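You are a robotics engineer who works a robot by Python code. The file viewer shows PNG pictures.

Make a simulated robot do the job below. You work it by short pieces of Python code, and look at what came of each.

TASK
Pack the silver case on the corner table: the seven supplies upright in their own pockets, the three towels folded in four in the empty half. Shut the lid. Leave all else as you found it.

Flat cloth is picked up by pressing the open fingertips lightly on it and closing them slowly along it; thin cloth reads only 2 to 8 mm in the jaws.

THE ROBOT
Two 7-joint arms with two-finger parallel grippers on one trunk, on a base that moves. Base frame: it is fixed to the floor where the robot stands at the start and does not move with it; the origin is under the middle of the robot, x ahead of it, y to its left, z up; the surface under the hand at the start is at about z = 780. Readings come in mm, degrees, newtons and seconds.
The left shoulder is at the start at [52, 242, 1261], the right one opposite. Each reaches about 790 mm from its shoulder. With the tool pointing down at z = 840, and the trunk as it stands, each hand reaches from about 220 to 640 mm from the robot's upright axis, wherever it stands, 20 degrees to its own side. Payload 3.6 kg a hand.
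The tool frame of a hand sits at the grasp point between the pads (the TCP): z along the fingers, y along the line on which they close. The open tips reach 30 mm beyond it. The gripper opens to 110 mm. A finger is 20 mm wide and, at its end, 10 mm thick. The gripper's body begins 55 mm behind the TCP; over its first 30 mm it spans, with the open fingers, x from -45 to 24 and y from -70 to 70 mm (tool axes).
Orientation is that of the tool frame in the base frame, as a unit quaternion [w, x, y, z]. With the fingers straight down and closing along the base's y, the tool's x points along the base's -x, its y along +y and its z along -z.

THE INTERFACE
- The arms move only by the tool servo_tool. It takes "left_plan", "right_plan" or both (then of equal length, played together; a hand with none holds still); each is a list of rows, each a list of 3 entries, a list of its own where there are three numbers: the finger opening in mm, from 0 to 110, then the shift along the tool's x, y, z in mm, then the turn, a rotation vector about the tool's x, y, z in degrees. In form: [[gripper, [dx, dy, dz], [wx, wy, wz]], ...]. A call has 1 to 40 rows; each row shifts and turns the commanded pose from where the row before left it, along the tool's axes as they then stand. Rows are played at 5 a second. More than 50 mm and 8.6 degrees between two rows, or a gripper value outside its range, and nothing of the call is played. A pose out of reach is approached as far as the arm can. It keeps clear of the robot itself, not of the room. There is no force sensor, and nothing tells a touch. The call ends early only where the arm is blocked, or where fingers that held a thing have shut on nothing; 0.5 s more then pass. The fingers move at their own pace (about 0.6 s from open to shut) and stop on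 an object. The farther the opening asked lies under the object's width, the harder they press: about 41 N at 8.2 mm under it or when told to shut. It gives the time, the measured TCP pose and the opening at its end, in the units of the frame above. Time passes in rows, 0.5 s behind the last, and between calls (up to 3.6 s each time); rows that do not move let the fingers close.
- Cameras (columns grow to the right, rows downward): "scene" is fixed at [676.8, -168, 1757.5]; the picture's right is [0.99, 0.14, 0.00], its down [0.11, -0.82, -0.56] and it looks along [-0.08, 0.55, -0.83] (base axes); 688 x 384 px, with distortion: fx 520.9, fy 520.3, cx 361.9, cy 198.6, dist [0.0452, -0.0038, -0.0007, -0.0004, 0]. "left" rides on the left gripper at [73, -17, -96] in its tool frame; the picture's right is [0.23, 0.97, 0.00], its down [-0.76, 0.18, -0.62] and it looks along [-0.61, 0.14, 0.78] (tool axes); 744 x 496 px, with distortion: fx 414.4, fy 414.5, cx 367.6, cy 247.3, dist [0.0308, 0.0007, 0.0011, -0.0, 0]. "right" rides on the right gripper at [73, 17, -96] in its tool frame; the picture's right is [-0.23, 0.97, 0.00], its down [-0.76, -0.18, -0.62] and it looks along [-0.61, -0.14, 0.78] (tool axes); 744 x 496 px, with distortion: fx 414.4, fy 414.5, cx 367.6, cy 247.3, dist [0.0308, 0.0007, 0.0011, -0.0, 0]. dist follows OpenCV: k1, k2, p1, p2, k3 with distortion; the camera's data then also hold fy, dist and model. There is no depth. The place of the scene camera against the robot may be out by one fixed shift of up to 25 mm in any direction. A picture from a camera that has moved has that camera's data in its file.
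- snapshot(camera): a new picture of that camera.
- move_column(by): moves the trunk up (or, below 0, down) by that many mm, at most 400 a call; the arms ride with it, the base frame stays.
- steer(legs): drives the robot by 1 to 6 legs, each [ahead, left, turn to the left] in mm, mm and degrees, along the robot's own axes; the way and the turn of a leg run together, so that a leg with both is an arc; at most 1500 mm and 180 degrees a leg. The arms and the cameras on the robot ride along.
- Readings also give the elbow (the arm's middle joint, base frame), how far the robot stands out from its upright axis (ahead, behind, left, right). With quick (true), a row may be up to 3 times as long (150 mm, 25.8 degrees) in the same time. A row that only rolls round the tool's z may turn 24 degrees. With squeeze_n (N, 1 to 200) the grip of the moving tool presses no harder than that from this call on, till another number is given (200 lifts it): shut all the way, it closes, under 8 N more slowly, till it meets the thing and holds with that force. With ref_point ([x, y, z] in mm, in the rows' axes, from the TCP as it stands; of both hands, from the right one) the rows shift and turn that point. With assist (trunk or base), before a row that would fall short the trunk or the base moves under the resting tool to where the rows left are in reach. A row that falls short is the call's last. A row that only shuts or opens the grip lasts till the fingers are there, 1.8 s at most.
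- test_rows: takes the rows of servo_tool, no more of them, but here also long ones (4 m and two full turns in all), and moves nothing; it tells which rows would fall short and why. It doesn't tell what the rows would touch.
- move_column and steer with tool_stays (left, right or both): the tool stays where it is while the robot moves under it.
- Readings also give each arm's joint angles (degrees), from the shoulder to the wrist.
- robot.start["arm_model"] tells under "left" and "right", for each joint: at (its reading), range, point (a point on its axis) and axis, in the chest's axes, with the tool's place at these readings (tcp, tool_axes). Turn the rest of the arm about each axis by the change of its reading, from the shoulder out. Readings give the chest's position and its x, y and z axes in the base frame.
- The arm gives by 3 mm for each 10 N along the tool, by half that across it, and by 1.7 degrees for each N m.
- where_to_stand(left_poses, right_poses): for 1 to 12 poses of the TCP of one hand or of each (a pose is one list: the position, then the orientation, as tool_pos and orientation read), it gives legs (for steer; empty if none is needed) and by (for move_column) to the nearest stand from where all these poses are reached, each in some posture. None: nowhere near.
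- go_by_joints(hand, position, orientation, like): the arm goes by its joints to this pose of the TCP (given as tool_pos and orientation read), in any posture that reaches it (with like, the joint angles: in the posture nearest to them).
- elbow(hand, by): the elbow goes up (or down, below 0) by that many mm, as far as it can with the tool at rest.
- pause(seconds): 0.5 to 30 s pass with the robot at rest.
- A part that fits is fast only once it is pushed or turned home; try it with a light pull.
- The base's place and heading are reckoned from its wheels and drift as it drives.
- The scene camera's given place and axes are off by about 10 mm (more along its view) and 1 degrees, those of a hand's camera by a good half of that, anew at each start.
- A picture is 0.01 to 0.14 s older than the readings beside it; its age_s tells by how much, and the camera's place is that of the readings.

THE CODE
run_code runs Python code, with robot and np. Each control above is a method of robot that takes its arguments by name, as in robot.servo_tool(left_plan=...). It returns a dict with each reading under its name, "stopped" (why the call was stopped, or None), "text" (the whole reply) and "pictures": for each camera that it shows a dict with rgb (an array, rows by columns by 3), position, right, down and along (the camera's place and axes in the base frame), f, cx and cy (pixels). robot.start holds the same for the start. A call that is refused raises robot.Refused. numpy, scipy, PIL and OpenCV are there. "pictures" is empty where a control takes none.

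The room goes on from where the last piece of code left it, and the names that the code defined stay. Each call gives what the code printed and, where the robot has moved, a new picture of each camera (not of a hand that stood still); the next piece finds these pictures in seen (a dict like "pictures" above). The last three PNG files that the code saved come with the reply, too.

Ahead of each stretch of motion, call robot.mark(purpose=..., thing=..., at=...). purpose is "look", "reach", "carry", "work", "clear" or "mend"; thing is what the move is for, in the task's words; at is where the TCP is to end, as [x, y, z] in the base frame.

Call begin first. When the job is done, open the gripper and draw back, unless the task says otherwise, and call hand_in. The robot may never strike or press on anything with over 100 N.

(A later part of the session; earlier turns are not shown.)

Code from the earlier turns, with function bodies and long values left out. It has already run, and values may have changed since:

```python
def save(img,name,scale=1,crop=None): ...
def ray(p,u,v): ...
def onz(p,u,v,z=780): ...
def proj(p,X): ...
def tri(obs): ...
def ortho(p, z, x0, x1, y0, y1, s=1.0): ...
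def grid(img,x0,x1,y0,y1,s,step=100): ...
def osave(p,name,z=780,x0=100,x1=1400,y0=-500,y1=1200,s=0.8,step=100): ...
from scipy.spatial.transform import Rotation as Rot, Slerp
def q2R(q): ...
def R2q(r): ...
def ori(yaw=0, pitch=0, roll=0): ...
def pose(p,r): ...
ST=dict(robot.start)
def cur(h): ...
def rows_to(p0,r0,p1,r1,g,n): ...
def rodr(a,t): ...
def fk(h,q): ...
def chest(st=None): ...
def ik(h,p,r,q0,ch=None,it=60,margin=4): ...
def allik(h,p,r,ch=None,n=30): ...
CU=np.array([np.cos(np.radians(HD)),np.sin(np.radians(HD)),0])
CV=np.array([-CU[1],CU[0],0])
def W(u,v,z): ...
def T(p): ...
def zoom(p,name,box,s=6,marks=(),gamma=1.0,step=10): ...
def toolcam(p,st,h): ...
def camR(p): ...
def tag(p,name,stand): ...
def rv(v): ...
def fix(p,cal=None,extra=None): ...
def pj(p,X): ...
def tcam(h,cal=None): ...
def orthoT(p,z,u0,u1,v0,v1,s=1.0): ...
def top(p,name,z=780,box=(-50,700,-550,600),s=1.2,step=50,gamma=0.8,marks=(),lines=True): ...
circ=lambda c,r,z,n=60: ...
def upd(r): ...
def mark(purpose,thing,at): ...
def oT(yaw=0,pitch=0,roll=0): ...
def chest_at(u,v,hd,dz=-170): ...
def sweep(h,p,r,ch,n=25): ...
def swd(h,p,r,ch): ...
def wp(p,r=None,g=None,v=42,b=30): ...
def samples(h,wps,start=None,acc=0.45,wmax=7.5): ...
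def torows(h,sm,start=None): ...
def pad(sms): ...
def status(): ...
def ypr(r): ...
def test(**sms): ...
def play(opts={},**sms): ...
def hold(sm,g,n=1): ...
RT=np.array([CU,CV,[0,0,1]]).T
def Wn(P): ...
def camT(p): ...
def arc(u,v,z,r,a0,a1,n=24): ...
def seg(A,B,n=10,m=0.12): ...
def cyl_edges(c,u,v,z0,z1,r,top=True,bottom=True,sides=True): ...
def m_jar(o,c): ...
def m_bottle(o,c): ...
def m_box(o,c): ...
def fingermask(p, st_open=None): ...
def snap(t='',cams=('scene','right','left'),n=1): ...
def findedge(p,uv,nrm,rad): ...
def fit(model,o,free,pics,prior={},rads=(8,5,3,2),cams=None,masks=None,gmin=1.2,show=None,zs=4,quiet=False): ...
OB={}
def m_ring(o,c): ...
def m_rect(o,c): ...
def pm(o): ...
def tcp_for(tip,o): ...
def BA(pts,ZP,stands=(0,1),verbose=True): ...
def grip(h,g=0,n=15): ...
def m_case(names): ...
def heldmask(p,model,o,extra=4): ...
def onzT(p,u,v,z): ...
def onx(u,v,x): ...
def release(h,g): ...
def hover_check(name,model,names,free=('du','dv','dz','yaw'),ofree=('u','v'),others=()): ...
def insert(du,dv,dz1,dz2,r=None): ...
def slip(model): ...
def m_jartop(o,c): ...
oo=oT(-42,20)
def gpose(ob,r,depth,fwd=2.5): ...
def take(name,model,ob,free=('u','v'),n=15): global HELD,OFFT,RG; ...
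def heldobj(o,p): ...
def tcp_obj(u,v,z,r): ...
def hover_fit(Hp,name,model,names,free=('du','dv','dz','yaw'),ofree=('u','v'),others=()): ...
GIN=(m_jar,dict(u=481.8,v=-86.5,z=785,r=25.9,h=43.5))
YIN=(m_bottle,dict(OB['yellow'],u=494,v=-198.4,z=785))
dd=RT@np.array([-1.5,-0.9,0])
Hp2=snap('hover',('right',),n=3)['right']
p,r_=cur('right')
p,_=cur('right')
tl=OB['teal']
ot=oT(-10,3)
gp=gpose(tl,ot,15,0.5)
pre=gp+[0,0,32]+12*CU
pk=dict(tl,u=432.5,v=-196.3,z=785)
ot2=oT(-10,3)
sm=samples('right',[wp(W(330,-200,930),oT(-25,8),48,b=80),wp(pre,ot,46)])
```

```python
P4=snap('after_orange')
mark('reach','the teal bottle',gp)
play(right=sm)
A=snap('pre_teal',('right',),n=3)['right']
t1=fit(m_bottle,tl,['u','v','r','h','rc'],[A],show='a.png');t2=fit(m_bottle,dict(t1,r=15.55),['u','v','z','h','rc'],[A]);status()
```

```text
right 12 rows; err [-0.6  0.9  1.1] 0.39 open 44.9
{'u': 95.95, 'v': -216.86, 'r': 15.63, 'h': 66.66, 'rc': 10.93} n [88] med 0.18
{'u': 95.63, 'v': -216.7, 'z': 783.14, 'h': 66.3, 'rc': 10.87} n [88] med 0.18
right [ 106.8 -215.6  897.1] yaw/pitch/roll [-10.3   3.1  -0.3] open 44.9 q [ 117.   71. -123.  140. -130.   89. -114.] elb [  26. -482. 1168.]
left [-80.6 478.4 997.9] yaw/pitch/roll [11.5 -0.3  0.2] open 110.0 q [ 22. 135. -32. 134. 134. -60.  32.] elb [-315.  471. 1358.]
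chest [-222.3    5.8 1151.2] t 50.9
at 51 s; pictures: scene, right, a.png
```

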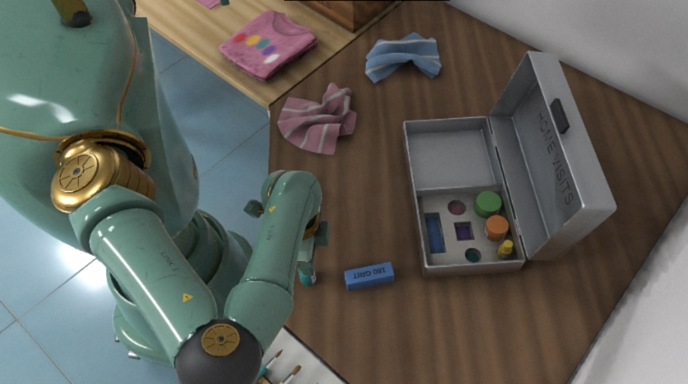

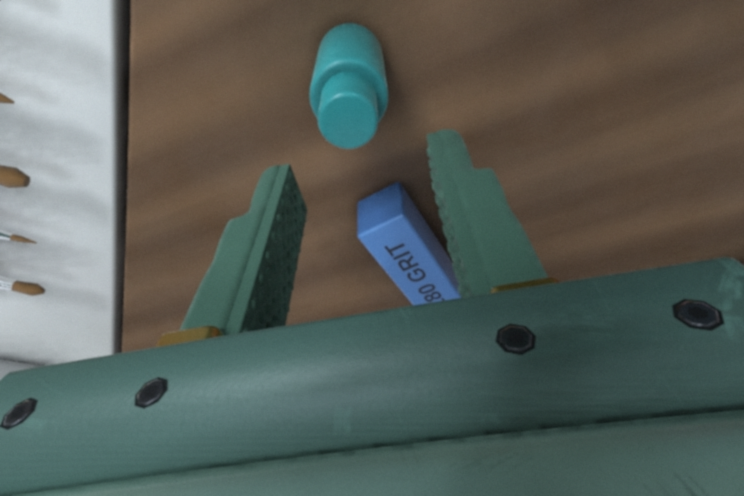

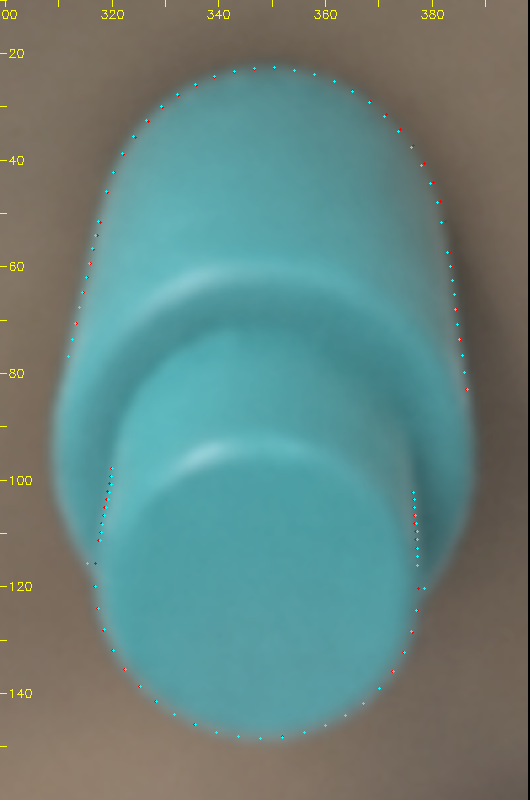

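```python
tl=dict(t2,z=782.7,u=95.75,v=-216.75,h=66.4);gp=gpose(tl,ot,13,0.5)
play(right=samples('right',[wp(gp+[0,0,16],ot,38,b=8),wp(gp,ot,33,v=15)]))
A2=snap('at_teal',('right',),n=2)['right']
t3=fit(m_bottle,tl,['u','v','z'],[A2,A]);t3=fit(m_bottle,t3,['u','v'],[A2])
take('teal',m_bottle,t3)
p,_=cur('right')
sm=samples('right',[wp(p+[0,0,50]+12*CU,ot,b=25),wp(tcp_obj(230,-210,862,ot),ot,b=60),wp(tcp_obj(428,-196.3,856,ot),ot,b=30),wp(tcp_obj(432.2,-196.3,811,ot),ot,v=20)])
r=test(right=sm)
if 'every row' in r['text']:
    mark('carry','the teal bottle',tcp_obj(432.2,-196.3,785,ot));play(right=sm)
    Hp=snap('hover',('right','scene'),n=3)['right'];status()
    OIN=(m_jar,dict(u=486.8,v=-145.5,z=785,r=21.9,h=47.8))
    d,C,yh,q=hover_fit(Hp,'teal',m_bottle,['teal','purple','pink','blue'],others=[GIN,YIN,OIN])
```

```text
right 3 rows; err [ 0.6 -0.5 -0.9] 0.25 open 33.1
{'u': 95.55, 'v': -216.49, 'z': 783.29} n [84, 88] med 0.33
{'u': 95.55, 'v': -216.3} n [86] med 0.35
open 20.3
{'u': 95.73, 'v': -217.14} n [51] med 0.26
OFF tool [ 3.6 -0.1 82.1] [-9.9  3.   0.1]
13 rows; test: every row is in reach
right 13 rows; err [0.8 1.4 0.8] 0.3 open 20.3
right [ 432.2 -194.7  894. ] yaw/pitch/roll [-9.8  2.9  0.2] open 20.3 q [ 102.   27. -113.   42.  -99.   87. -171.] elb [ 153. -284. 1145.]
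left [-80.4 478.4 997.9] yaw/pitch/roll [11.5 -0.3  0.2] open 110.0 q [ 21. 135. -32. 134. 133. -60.  32.] elb [-314.  471. 1359.]
chest [-222.3    5.8 1152.5] t 56.4
{'u': 432.48, 'v': -194.9} n [53] med 0.28
held from TCP [ 432.8 -194.6  811.8]
{'du': 0.17, 'dv': -1.66, 'dz': -0.59, 'yaw': -0.59} n [53] med 0.26
pocket by case 432.47 -195.08 800.91
{'u': 432.41, 'v': -195.31} n [17] med 0.05
pocket - object [ -0.1  -0.4 -10.9]
at 56 s; pictures: scene, right, b.png, a.png
```

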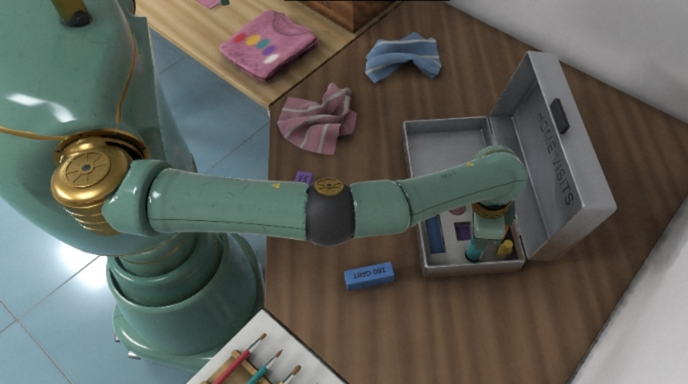

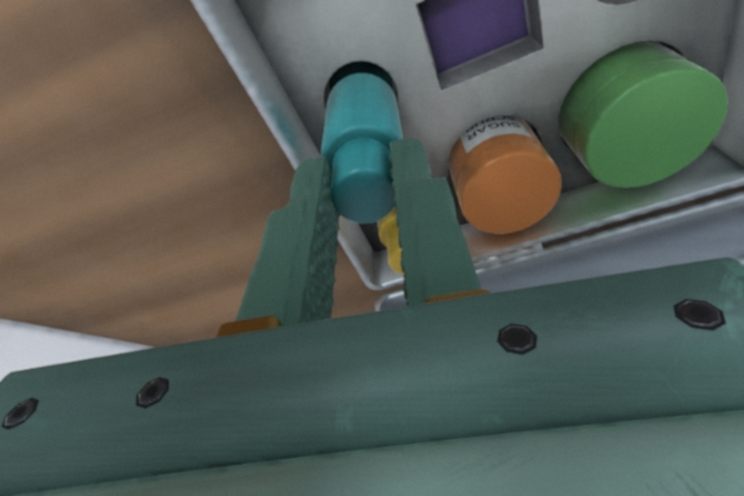

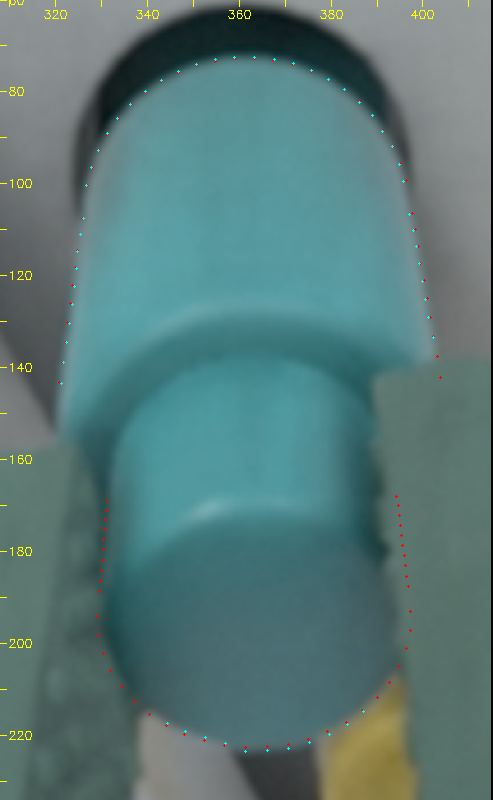

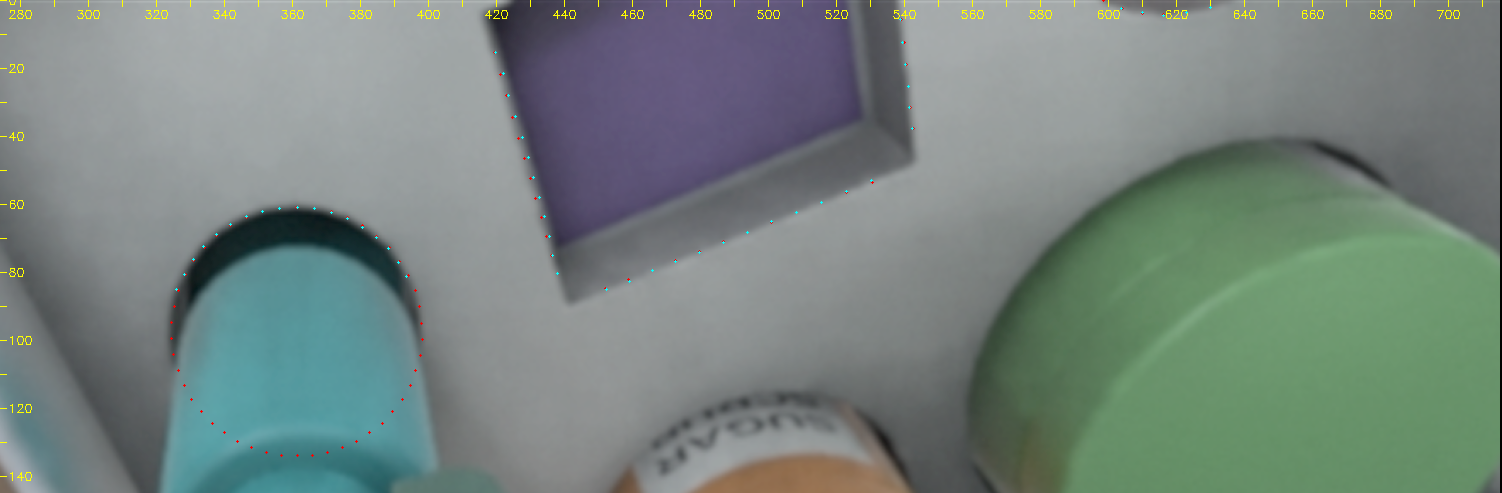

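```python
p,r_=cur('right');ob=T(p+r_.apply(OFFT))+[d[0],d[1],0];r2=Rot.from_euler('z',-5,degrees=True)*r_
play(right=samples('right',[wp(tcp_obj(ob[0],ob[1],806,r2),r2,v=5,b=0),wp(tcp_obj(ob[0],ob[1],796,r2),r2,v=5)]))
I=slip(m_bottle);status()
```

```text
right 5 rows; err [-1.1 -0.4  0.1] 0.46 open 20.3
expected [ 432.3 -195.6  796.1]
{'z': 795.75} n [51] med 0.58
right [ 431.1 -195.5  878.3] yaw/pitch/roll [-14.7   3.3   0.2] open 20.3 q [ 100.   27. -113.   42.  -99.   85. -165.] elb [ 153. -282. 1136.]
left [-80.5 478.4 997.9] yaw/pitch/roll [11.5 -0.3  0.2] open 110.0 q [ 21. 135. -32. 134. 133. -60.  32.] elb [-314.  471. 1358.]
chest [-222.4    5.7 1152.5] t 57.8
at 58 s; pictures: scene, right, b.png
```

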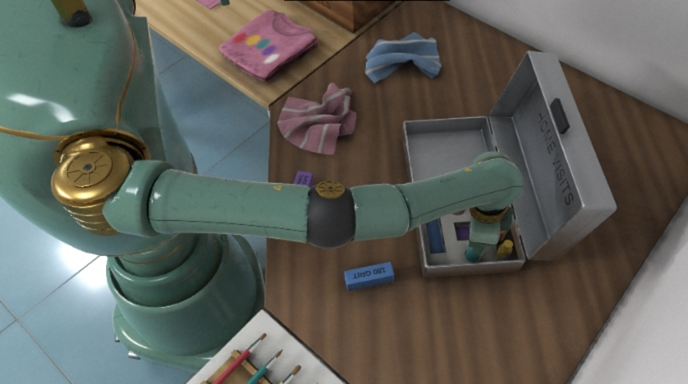

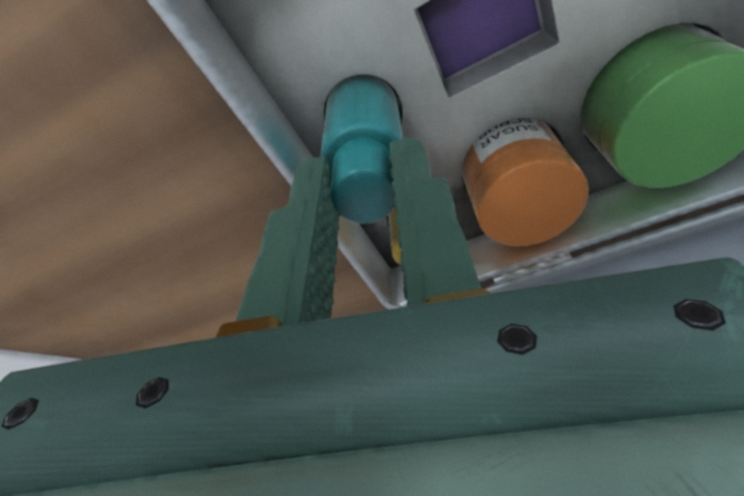

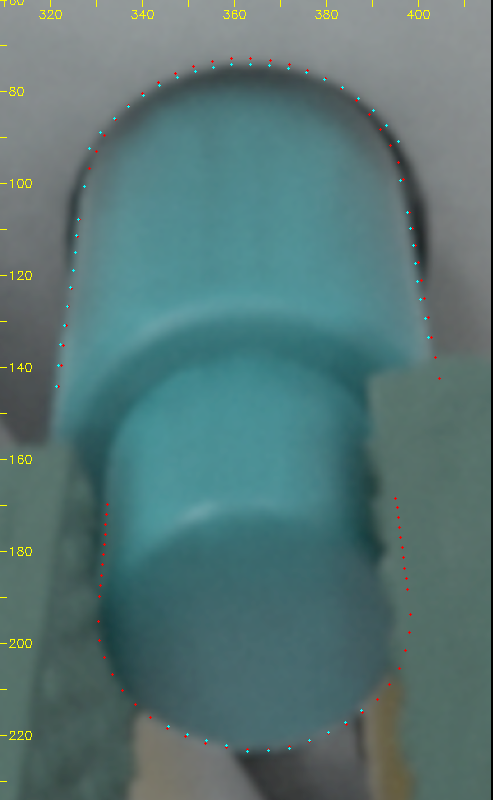

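```python
p,r_=cur('right');play(right=samples('right',[wp(p+[0,0,-11],r_,v=5)]))
p,r_=cur('right');mark('clear','the teal bottle',p+[0,0,45])
release('right',28)
pu=OB['purple'];pu.update(z=782,h=41,u=91,v=2,a=33.5,b=42)
ou=oT(pu['yaw'],14);gp=gpose(pu,ou,15,1.5);pre=gp-40*ou.apply([0,0,1])
ou2=oT(-0.6,14);pk=dict(pu,u=424,v=-138.5,z=785)
sm=samples('right',[wp(p+[0,0,48]-8*CU,r_,28,b=20),wp(W(250,-90,925),oT(-15,10),50,b=80),wp(pre,ou,62)])
r=test(right=sm+samples('right',[wp(gp,b=0),wp(gp+[0,0,80]+10*CU),wp(gpose(pk,ou2,15)+[0,0,70],ou2),wp(gpose(pk,ou2,15))],start=sm[-1]))
if 'every row' in r['text']:
    mark('reach','the purple box',gp);play(right=sm)
    A=snap('pre_purple',('right','scene'),n=3)['right']
    u1=fit(m_box,pu,['u','v','a','b','h','yaw'],[A],show='a.png');status()
```

```text
right 3 rows; err [0.5 0.6 3.1] 0.26 open 20.3
open 28.5
28 rows; test: every row is in reach
right 13 rows; err [-0.  -0.4 -1.7] 0.3 open 61.2
{'u': 88.98, 'v': 4.53, 'a': 31.78, 'b': 41.13, 'h': 41.55, 'yaw': -15.91} n [60] med 0.07
right [ 76.1   5.5 874.2] yaw/pitch/roll [-14.7  14.3  -0. ] open 61.2 q [ 106.   15. -114.  127. -138.   95.  -67.] elb [ 157. -218. 1169.]
left [-80.5 478.4 998. ] yaw/pitch/roll [11.5 -0.3  0.2] open 110.0 q [ 21. 135. -32. 134. 133. -60.  32.] elb [-314.  471. 1359.]
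chest [-222.7    5.6 1152.3] t 62.4
at 62 s; pictures: scene, right, a.png
```

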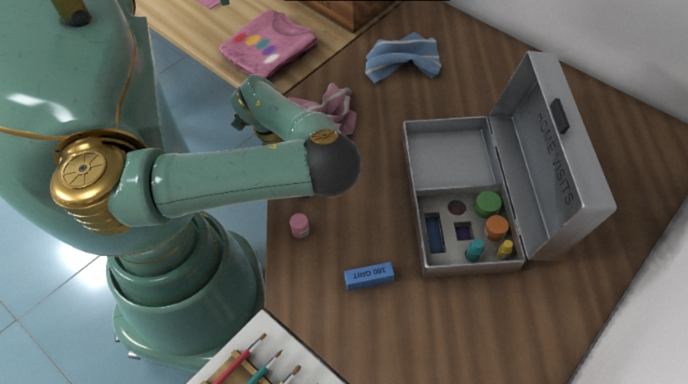

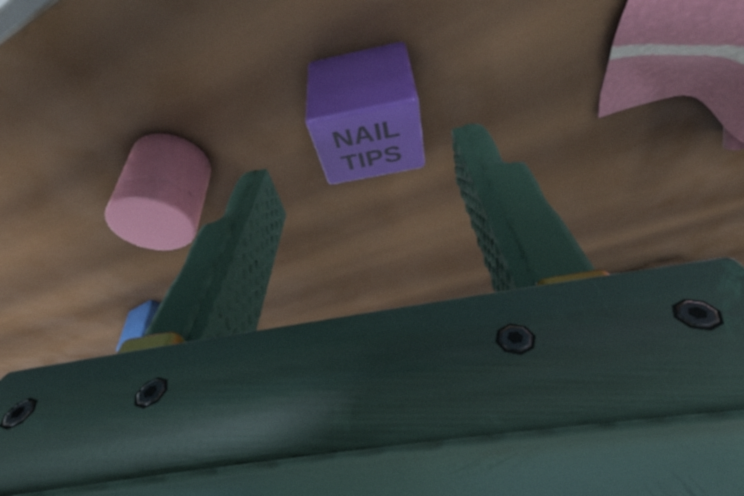

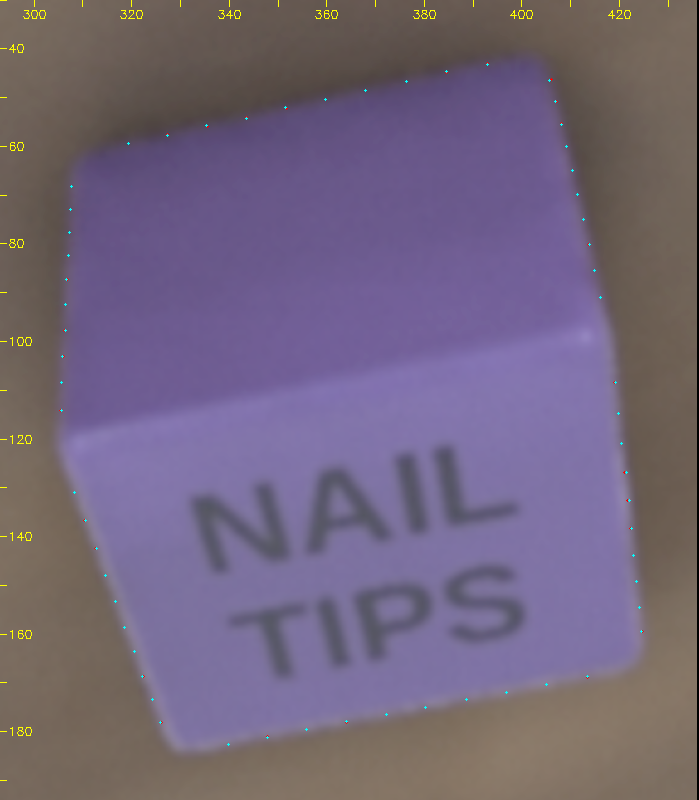

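```python
A_p=A
def m_rbox(o,c):
    rho=o.get('rho',1.2);i=dict(o,a=o['a']-2*rho,b=o['b']-2*rho,h=o['h']-2*rho,z=o['z']+rho);cen=np.array([o['u'],o['v'],o['z']+o['h']/2]);out=[]
    for e in m_box(i,c):
        t=e[-1]-e[0];n=np.cross(t,e[0]-c);n/=np.linalg.norm(n)
        if n@(e[0]-cen)<0:n=-n
        out.append(e+rho*n)
    return out
u1=fit(m_rbox,dict(u1,rho=1.2),['u','v','a','b','h','yaw'],[A])
ou=oT(u1['yaw'],14);gp=gpose(u1,ou,15,1.5)
play(right=samples('right',[wp(gp,ou,56,v=18)]))
A2=snap('at_purple',('right',),n=2)['right']
u2=fit(m_rbox,u1,['u','v','z','a','b','h','yaw'],[A2,A]);u3=fit(m_rbox,u1,['u','v','a','b','h','yaw'],[A2],show='a.png');status()
```

```text
{'u': 88.94, 'v': 4.48, 'a': 32.68, 'b': 41.39, 'h': 41.83, 'yaw': -15.87} n [60] med 0.07
right 3 rows; err [ 0.   0.2 -0.4] 0.26 open 57.3
{'u': 90.78, 'v': 3.82, 'z': 779.16, 'a': 33.44, 'b': 42.13, 'h': 42.29, 'yaw': -16.08} n [60, 60] med 0.25
{'u': 89.15, 'v': 4.7, 'a': 33.07, 'b': 41.26, 'h': 41.21, 'yaw': -16.24} n [60] med 0.15
right [ 83.4   6.3 837.5] yaw/pitch/roll [-15.7  14.1  -0.1] open 57.3 q [ 102.   14. -118.  123. -141.   92.  -66.] elb [ 158. -214. 1145.]
left [-80.5 478.5 997.9] yaw/pitch/roll [11.5 -0.3  0.2] open 110.0 q [ 21. 135. -32. 134. 133. -60.  32.] elb [-314.  471. 1359.]
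chest [-222.7    5.8 1152.3] t 63.4
at 63 s; pictures: scene, right, a.png
```

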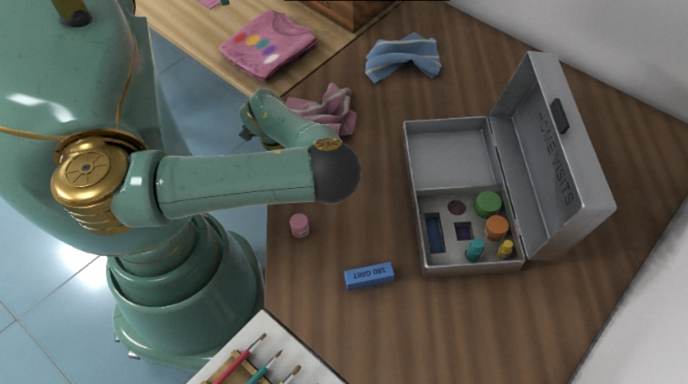

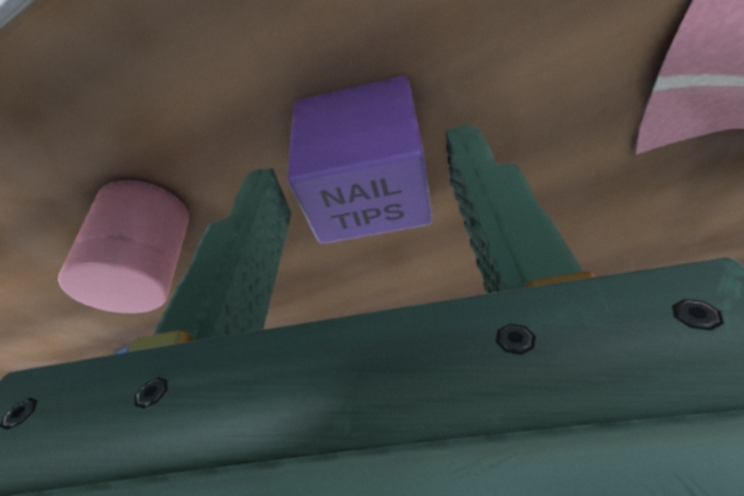

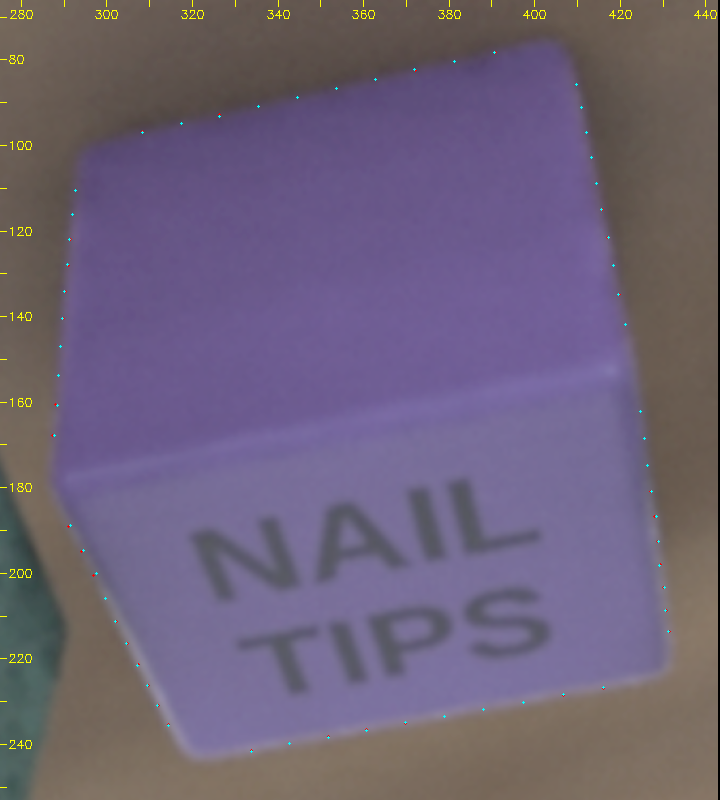

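```python
grip('right',0,15)
bb=ST['right_opening']+0.5
u4=fit(m_rbox,dict(u3,b=bb),['u','v','z','a','h','yaw'],[A2])
G=snap('grip_purple',('right',),n=2)['right']
HELD=fit(m_rbox,u4,['u','v','yaw'],[G],show='a.png');pg,RG=cur('right');OFFT=RG.inv().apply(W(HELD['u'],HELD['v'],HELD['z'])-pg);print(OFFT,ypr(RG))
```

```text
open 41.3
{'u': 90.3, 'v': 4.15, 'z': 780.25, 'a': 33.49, 'h': 41.74, 'yaw': -16.24} n [60] med 0.15
{'u': 90.33, 'v': 4.63, 'yaw': -16.28} n [37] med 0.15
[ 7.6  0.  57.6] [-15.8  14.1  -0.1]
at 65 s; pictures: scene, right, a.png
```

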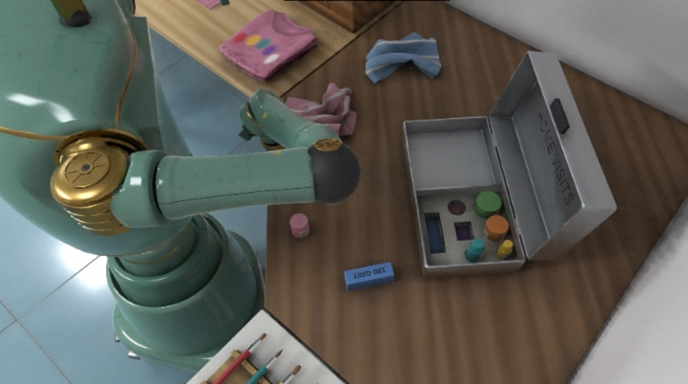

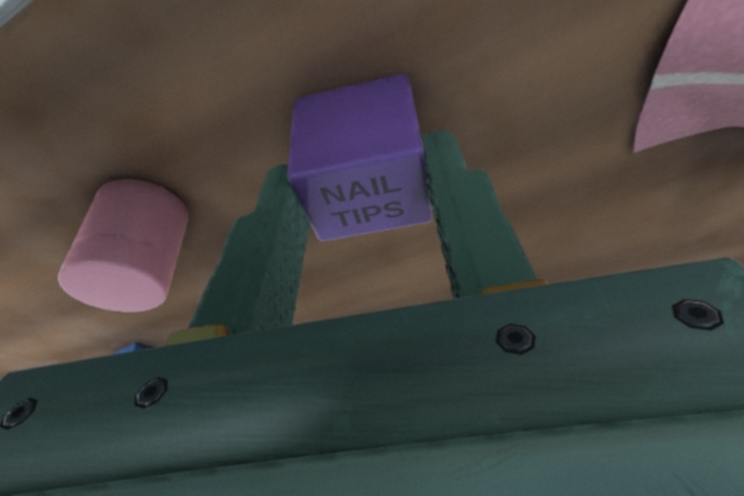

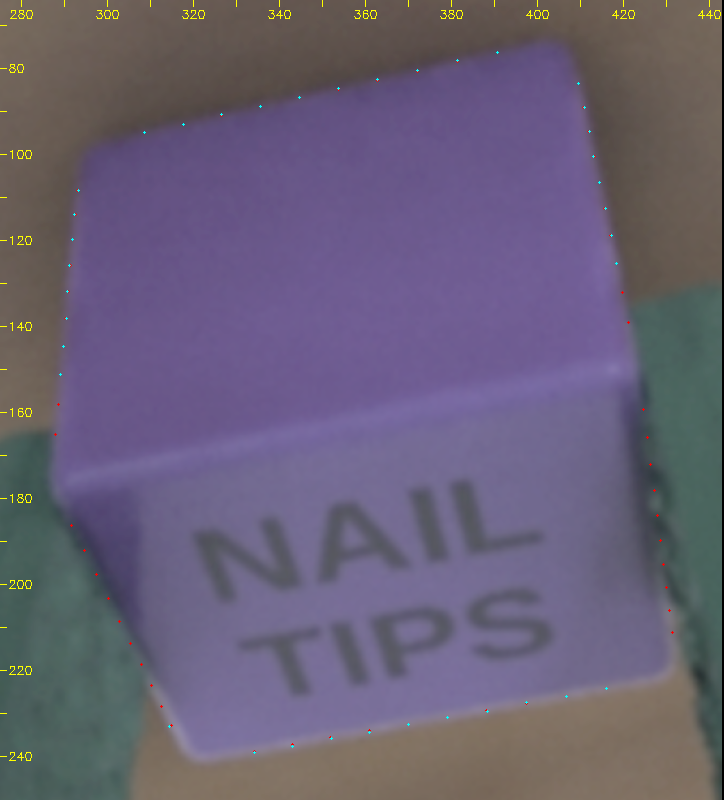

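```python
p,r_=cur('right');ou2=oT(-0.3,14)
sm=samples('right',[wp(p+[0,0,72]+15*CU,r_,b=40),wp(tcp_obj(350,-125,860,ou2),ou2,b=50),wp(tcp_obj(423.5,-138.3,848,ou2),ou2,b=25),wp(tcp_obj(423.8,-138.3,810,ou2),ou2,v=18)])
r=test(right=sm)
if 'every row' in r['text']:
    mark('carry','the purple box',tcp_obj(423.8,-138.3,786,ou2));play(right=sm)
    Hp=snap('hover',('right','scene'),n=3)['right'];status()
    TIN=(m_bottle,dict(tl,u=432.4,v=-195.5,z=786))
    d,C,yh,q=hover_fit(Hp,'purple',m_rbox,['purple','pink','blue'],ofree=('u','v','yaw'),others=[GIN,YIN,OIN,TIN])
```

```text
14 rows; test: every row is in reach
right 14 rows; err [ 0.  -0.7 -1.8] 0.36 open 41.3
right [ 417.3 -139.   866. ] yaw/pitch/roll [-0.5 14.   0.3] open 41.3 q [ 102.   30. -116.   63. -106.   69. -152.] elb [ 150. -300. 1147.]
left [-80.3 478.4 997.9] yaw/pitch/roll [11.5 -0.3  0.2] open 110.0 q [ 21. 135. -32. 134. 133. -60.  32.] elb [-314.  471. 1359.]
chest [-222.5    5.7 1152.3] t 68.5
{'u': 424.2, 'v': -138.6, 'yaw': -1.15} n [38] med 0.39
held from TCP [ 423.8 -138.7  808.2]
{'du': 0.44, 'dv': -1.98, 'dz': 0.15, 'yaw': -0.51} n [69] med 0.15
pocket by case 424.51 -138.22 801.65
{'u': 424.47, 'v': -138.31} n [15] med 0.16
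pocket - object [ 0.3  0.3 -6.6]
at 69 s; pictures: scene, right, b.png, a.png
```

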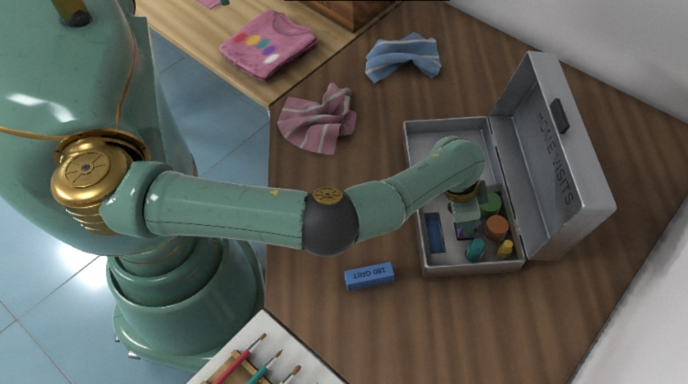

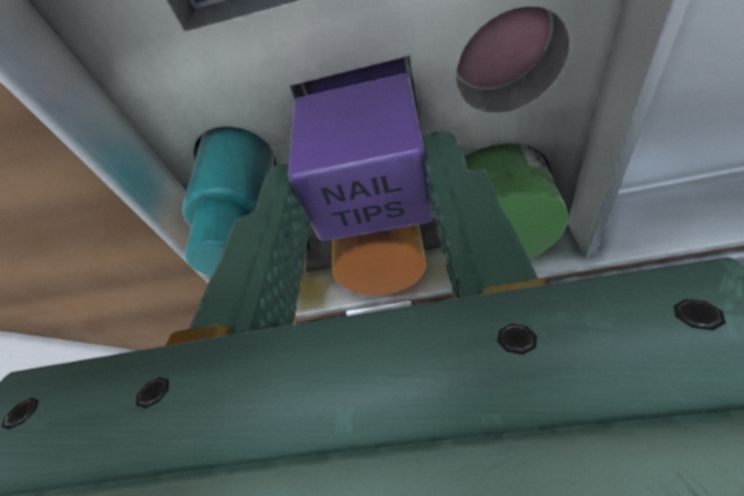

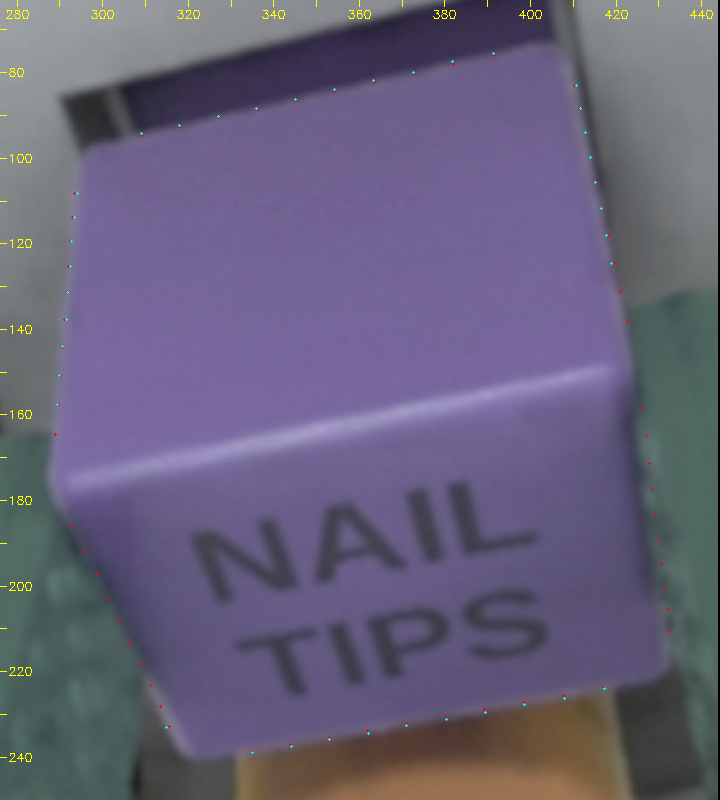

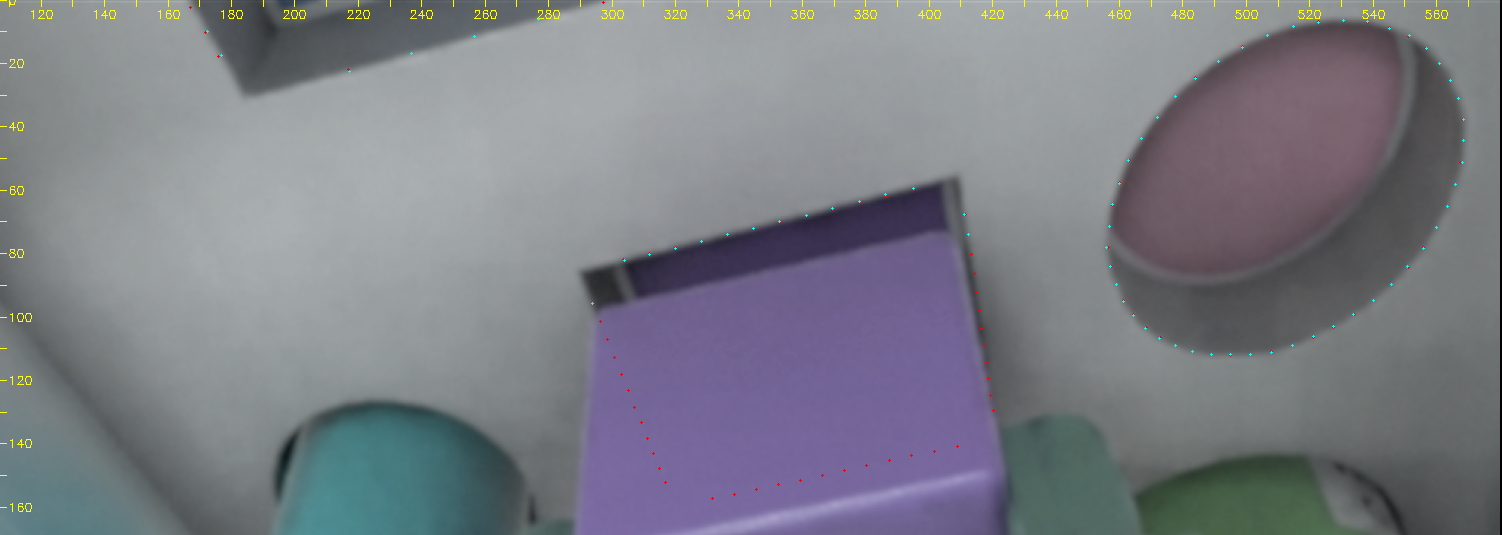

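```python
p,r_=cur('right');r2=Rot.from_euler('z',0.5,degrees=True)*r_
insert(0.4,0.3,-2.5,-12,r2);I=slip(m_rbox)
```

```text
right 3 rows; err [0.  0.7 0.9] 0.09 open 41.3
expected [ 424.2 -137.6  797.1]
{'z': 797.45} n [36] med 0.56
at 69 s; pictures: scene, right, b.png
```

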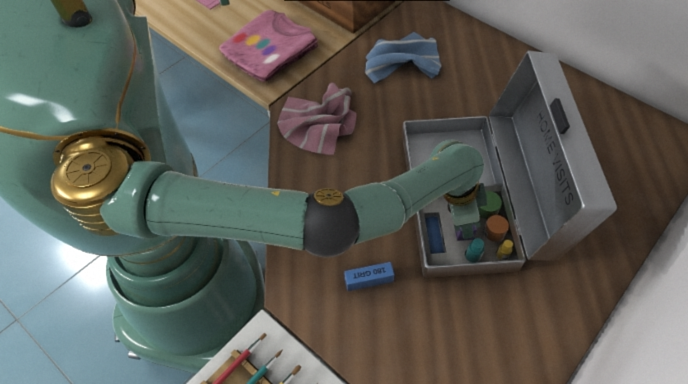

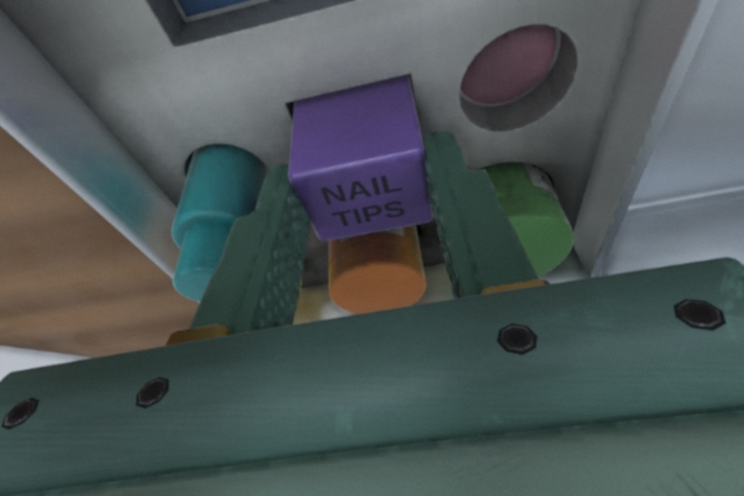

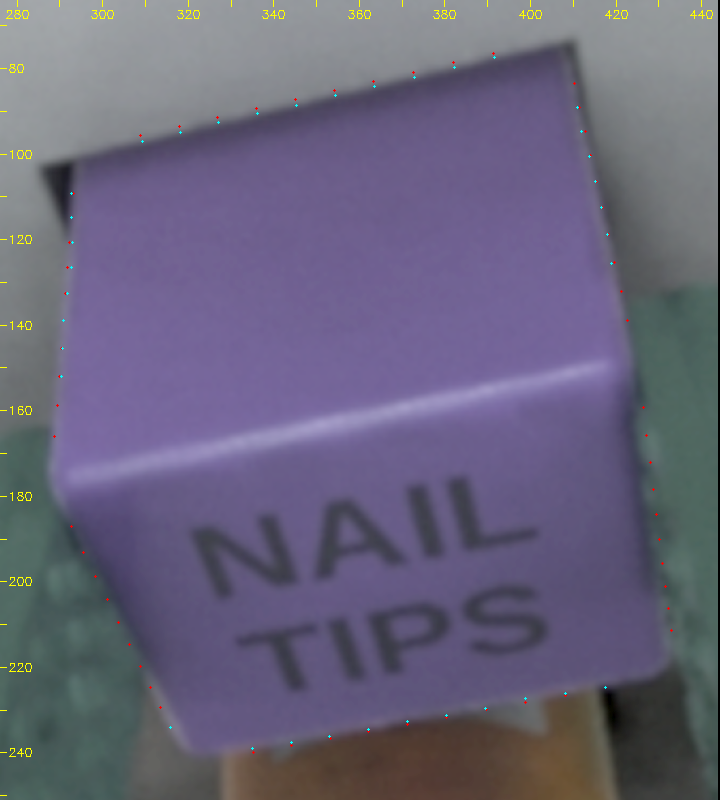

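```python
p,r_=cur('right');play(right=samples('right',[wp(p+[0,0,-10]-0.4*CV,r_,v=5)]))
p,r_=cur('right');mark('clear','the purple box',p+[0,0,60])
release('right',47)
pn=fit(m_jar,dict(OB['pink'],z=780.5,r=18.45),['u','v','h'],[A_p])
on=oT(-3,8);gp=gpose(pn,on,15,1);pre=gp+[0,0,36]+4*CU
pk=dict(pn,u=419,v=-80.3,z=786)
sm=samples('right',[wp(p+[0,0,66]-10*CU,r_,47,b=25),wp(W(220,-110,905),on,52,b=80),wp(pre,on,56)])
r=test(right=sm+samples('right',[wp(gp,b=0),wp(gp+[0,0,70]+40*CU),wp(gpose(pk,on,15)+[0,0,70],on),wp(gpose(pk,on,15))],start=sm[-1]))
if 'every row' in r['text']:
    mark('reach','the pink jar',gp);play(right=sm)
    A=snap('pre_pink',('right','scene'),n=3)['right']
    n1=fit(m_jar,pn,['u','v','z','h'],[A],show='a.png');status()
```

```text
right 3 rows; err [-0.6  0.1 -0.5] 0.2 open 41.3
open 47.2
{'u': 80.67, 'v': -102.5, 'h': 42.38} n [54] med 0.19
26 rows; test: every row is in reach
right 12 rows; err [ 0.1 -1.2  0.6] 0.21 open 56.2
{'u': 80.67, 'v': -101.96, 'z': 782.7, 'h': 40.98} n [68] med 0.11
right [  81.6 -103.5  874.2] yaw/pitch/roll [-2.8  8.  -0. ] open 56.2 q [ 110.   41. -122.  140. -138.   86.  -87.] elb [ 128. -359. 1176.]
left [-80.5 478.4 998. ] yaw/pitch/roll [11.5 -0.3  0.2] open 110.0 q [ 21. 135. -32. 134. 133. -60.  32.] elb [-314.  471. 1359.]
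chest [-222.7    5.6 1152.3] t 73.7
at 74 s; pictures: scene, right, a.png
```

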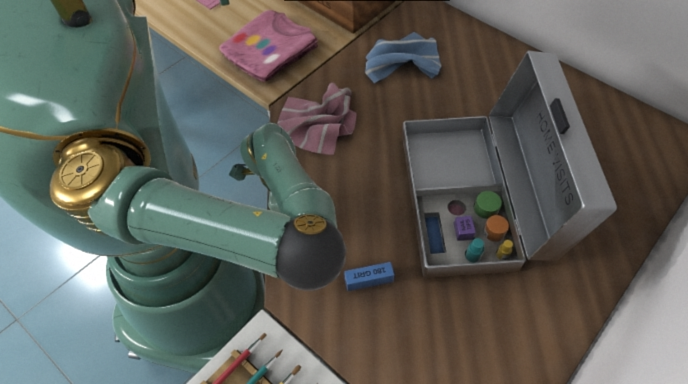

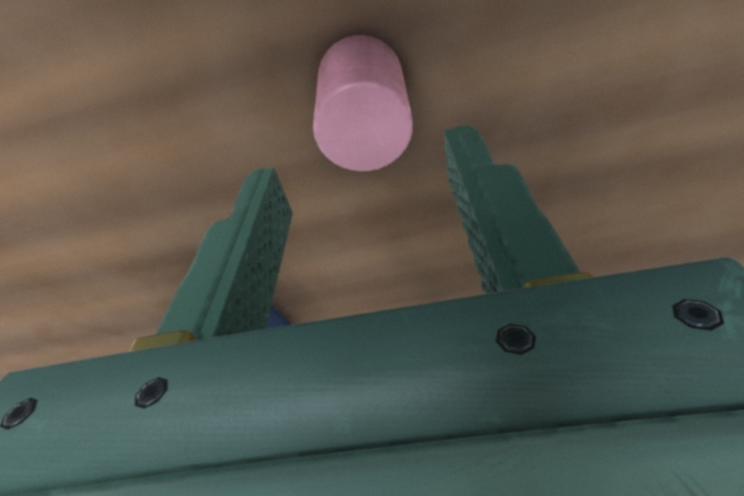

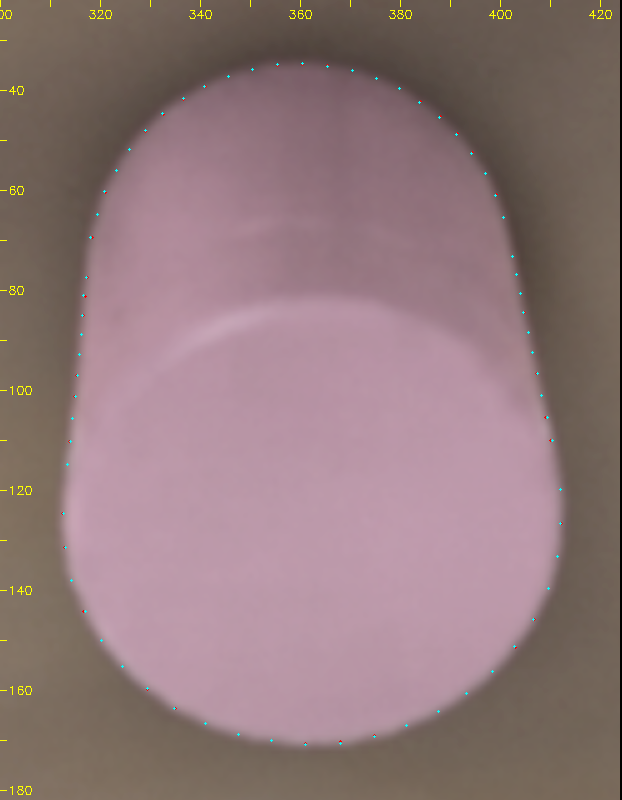

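```python
gp=gpose(n1,on,15,1)
play(right=samples('right',[wp(gp+[0,0,17],on,52,b=8),wp(gp,on,48,v=15)]))
A2=snap('at_pink',('right',),n=2)['right']
n3=fit(m_jar,n1,['u','v','z'],[A2])
take('pink',m_jar,n3)
p,_=cur('right')
sm=samples('right',[wp(p+[0,0,68]+30*CU,on,b=35),wp(tcp_obj(330,-85,858,on),on,b=50),wp(tcp_obj(418,-80.3,848,on),on,b=25),wp(tcp_obj(418.8,-80.3,811,on),on,v=18)])
r=test(right=sm)
if 'every row' in r['text']:
    mark('carry','the pink jar',tcp_obj(418.8,-80.3,786,on));play(right=sm)
    Hp=snap('hover',('right','scene'),n=3)['right'];status()
    PIN=(m_box,dict(u4,u=424.3,v=-138,z=786,yaw=-0.5))
    d,C,yh,q=hover_fit(Hp,'pink',m_jar,['pink','blue'],others=[GIN,YIN,OIN,TIN,PIN])
```

```text
right 3 rows; err [-0.4 -0.1  0.4] 0.22 open 50.3
{'u': 80.75, 'v': -101.7, 'z': 782.64} n [68] med 0.19
open 35.9
{'u': 80.26, 'v': -101.92} n [46] med 0.29
OFF tool [ 4.2 -0.2 55.9] [-2.8  7.7 -0.1]
13 rows; test: every row is in reach
right 13 rows; err [ 0.3 -0.9  0.9] 0.28 open 35.9
right [415.4 -80.8 867.8] yaw/pitch/roll [-3.2  8.1  0.1] open 35.9 q [ 100.   18. -114.   49. -102.   78. -157.] elb [ 158. -235. 1137.]
left [-80.4 478.4 997.9] yaw/pitch/roll [11.5 -0.3  0.2] open 110.0 q [ 21. 135. -32. 134. 133. -60.  32.] elb [-314.  471. 1359.]
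chest [-222.6    5.8 1152.3] t 79.6
{'u': 419.24, 'v': -80.96} n [47] med 0.34
held from TCP [419.1 -81.1 811.9]
{'du': -0.23, 'dv': -1.79, 'dz': -0.17, 'yaw': -0.5} n [44] med 0.23
pocket by case 418.8 -79.94 801.33
{'u': 418.88, 'v': -79.93} n [21] med 0.13
pocket - object [ -0.4   1.  -10.5]
at 80 s; pictures: scene, right, b.png, a.png
```

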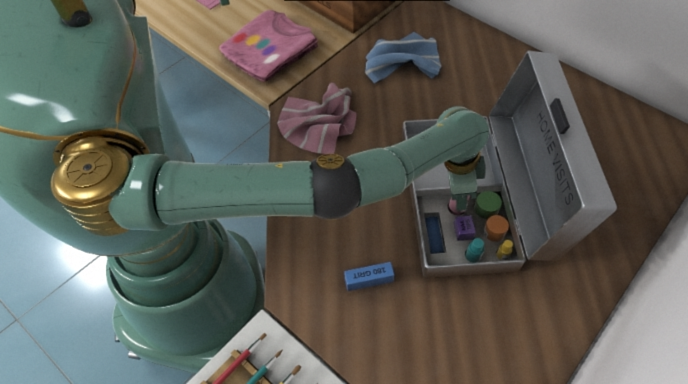

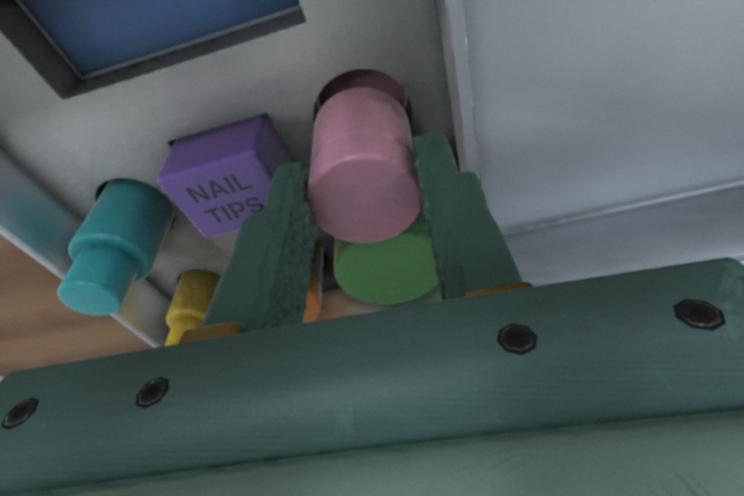

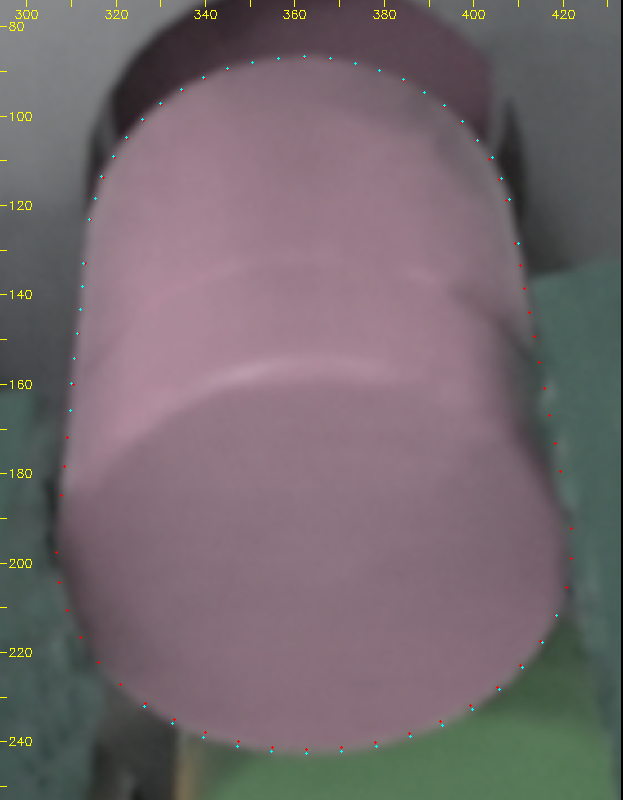

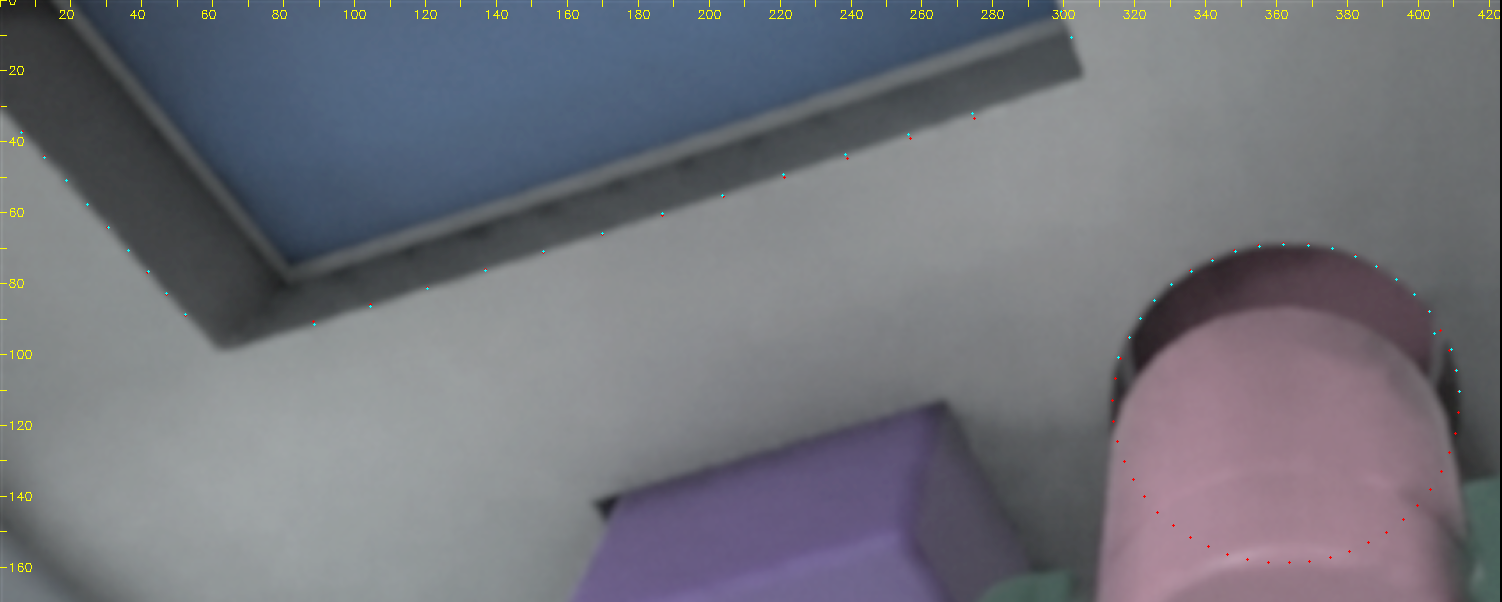

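```python
insert(-0.4,0.9,-5,-16);I=slip(m_jar)
```

```text
right 4 rows; err [ 0.2 -0.3 -0.2] 0.0 open 35.9
expected [419.  -80.4 795.7]
{'z': 796.37} n [22] med 0.09
at 81 s; pictures: scene, right, b.png
```

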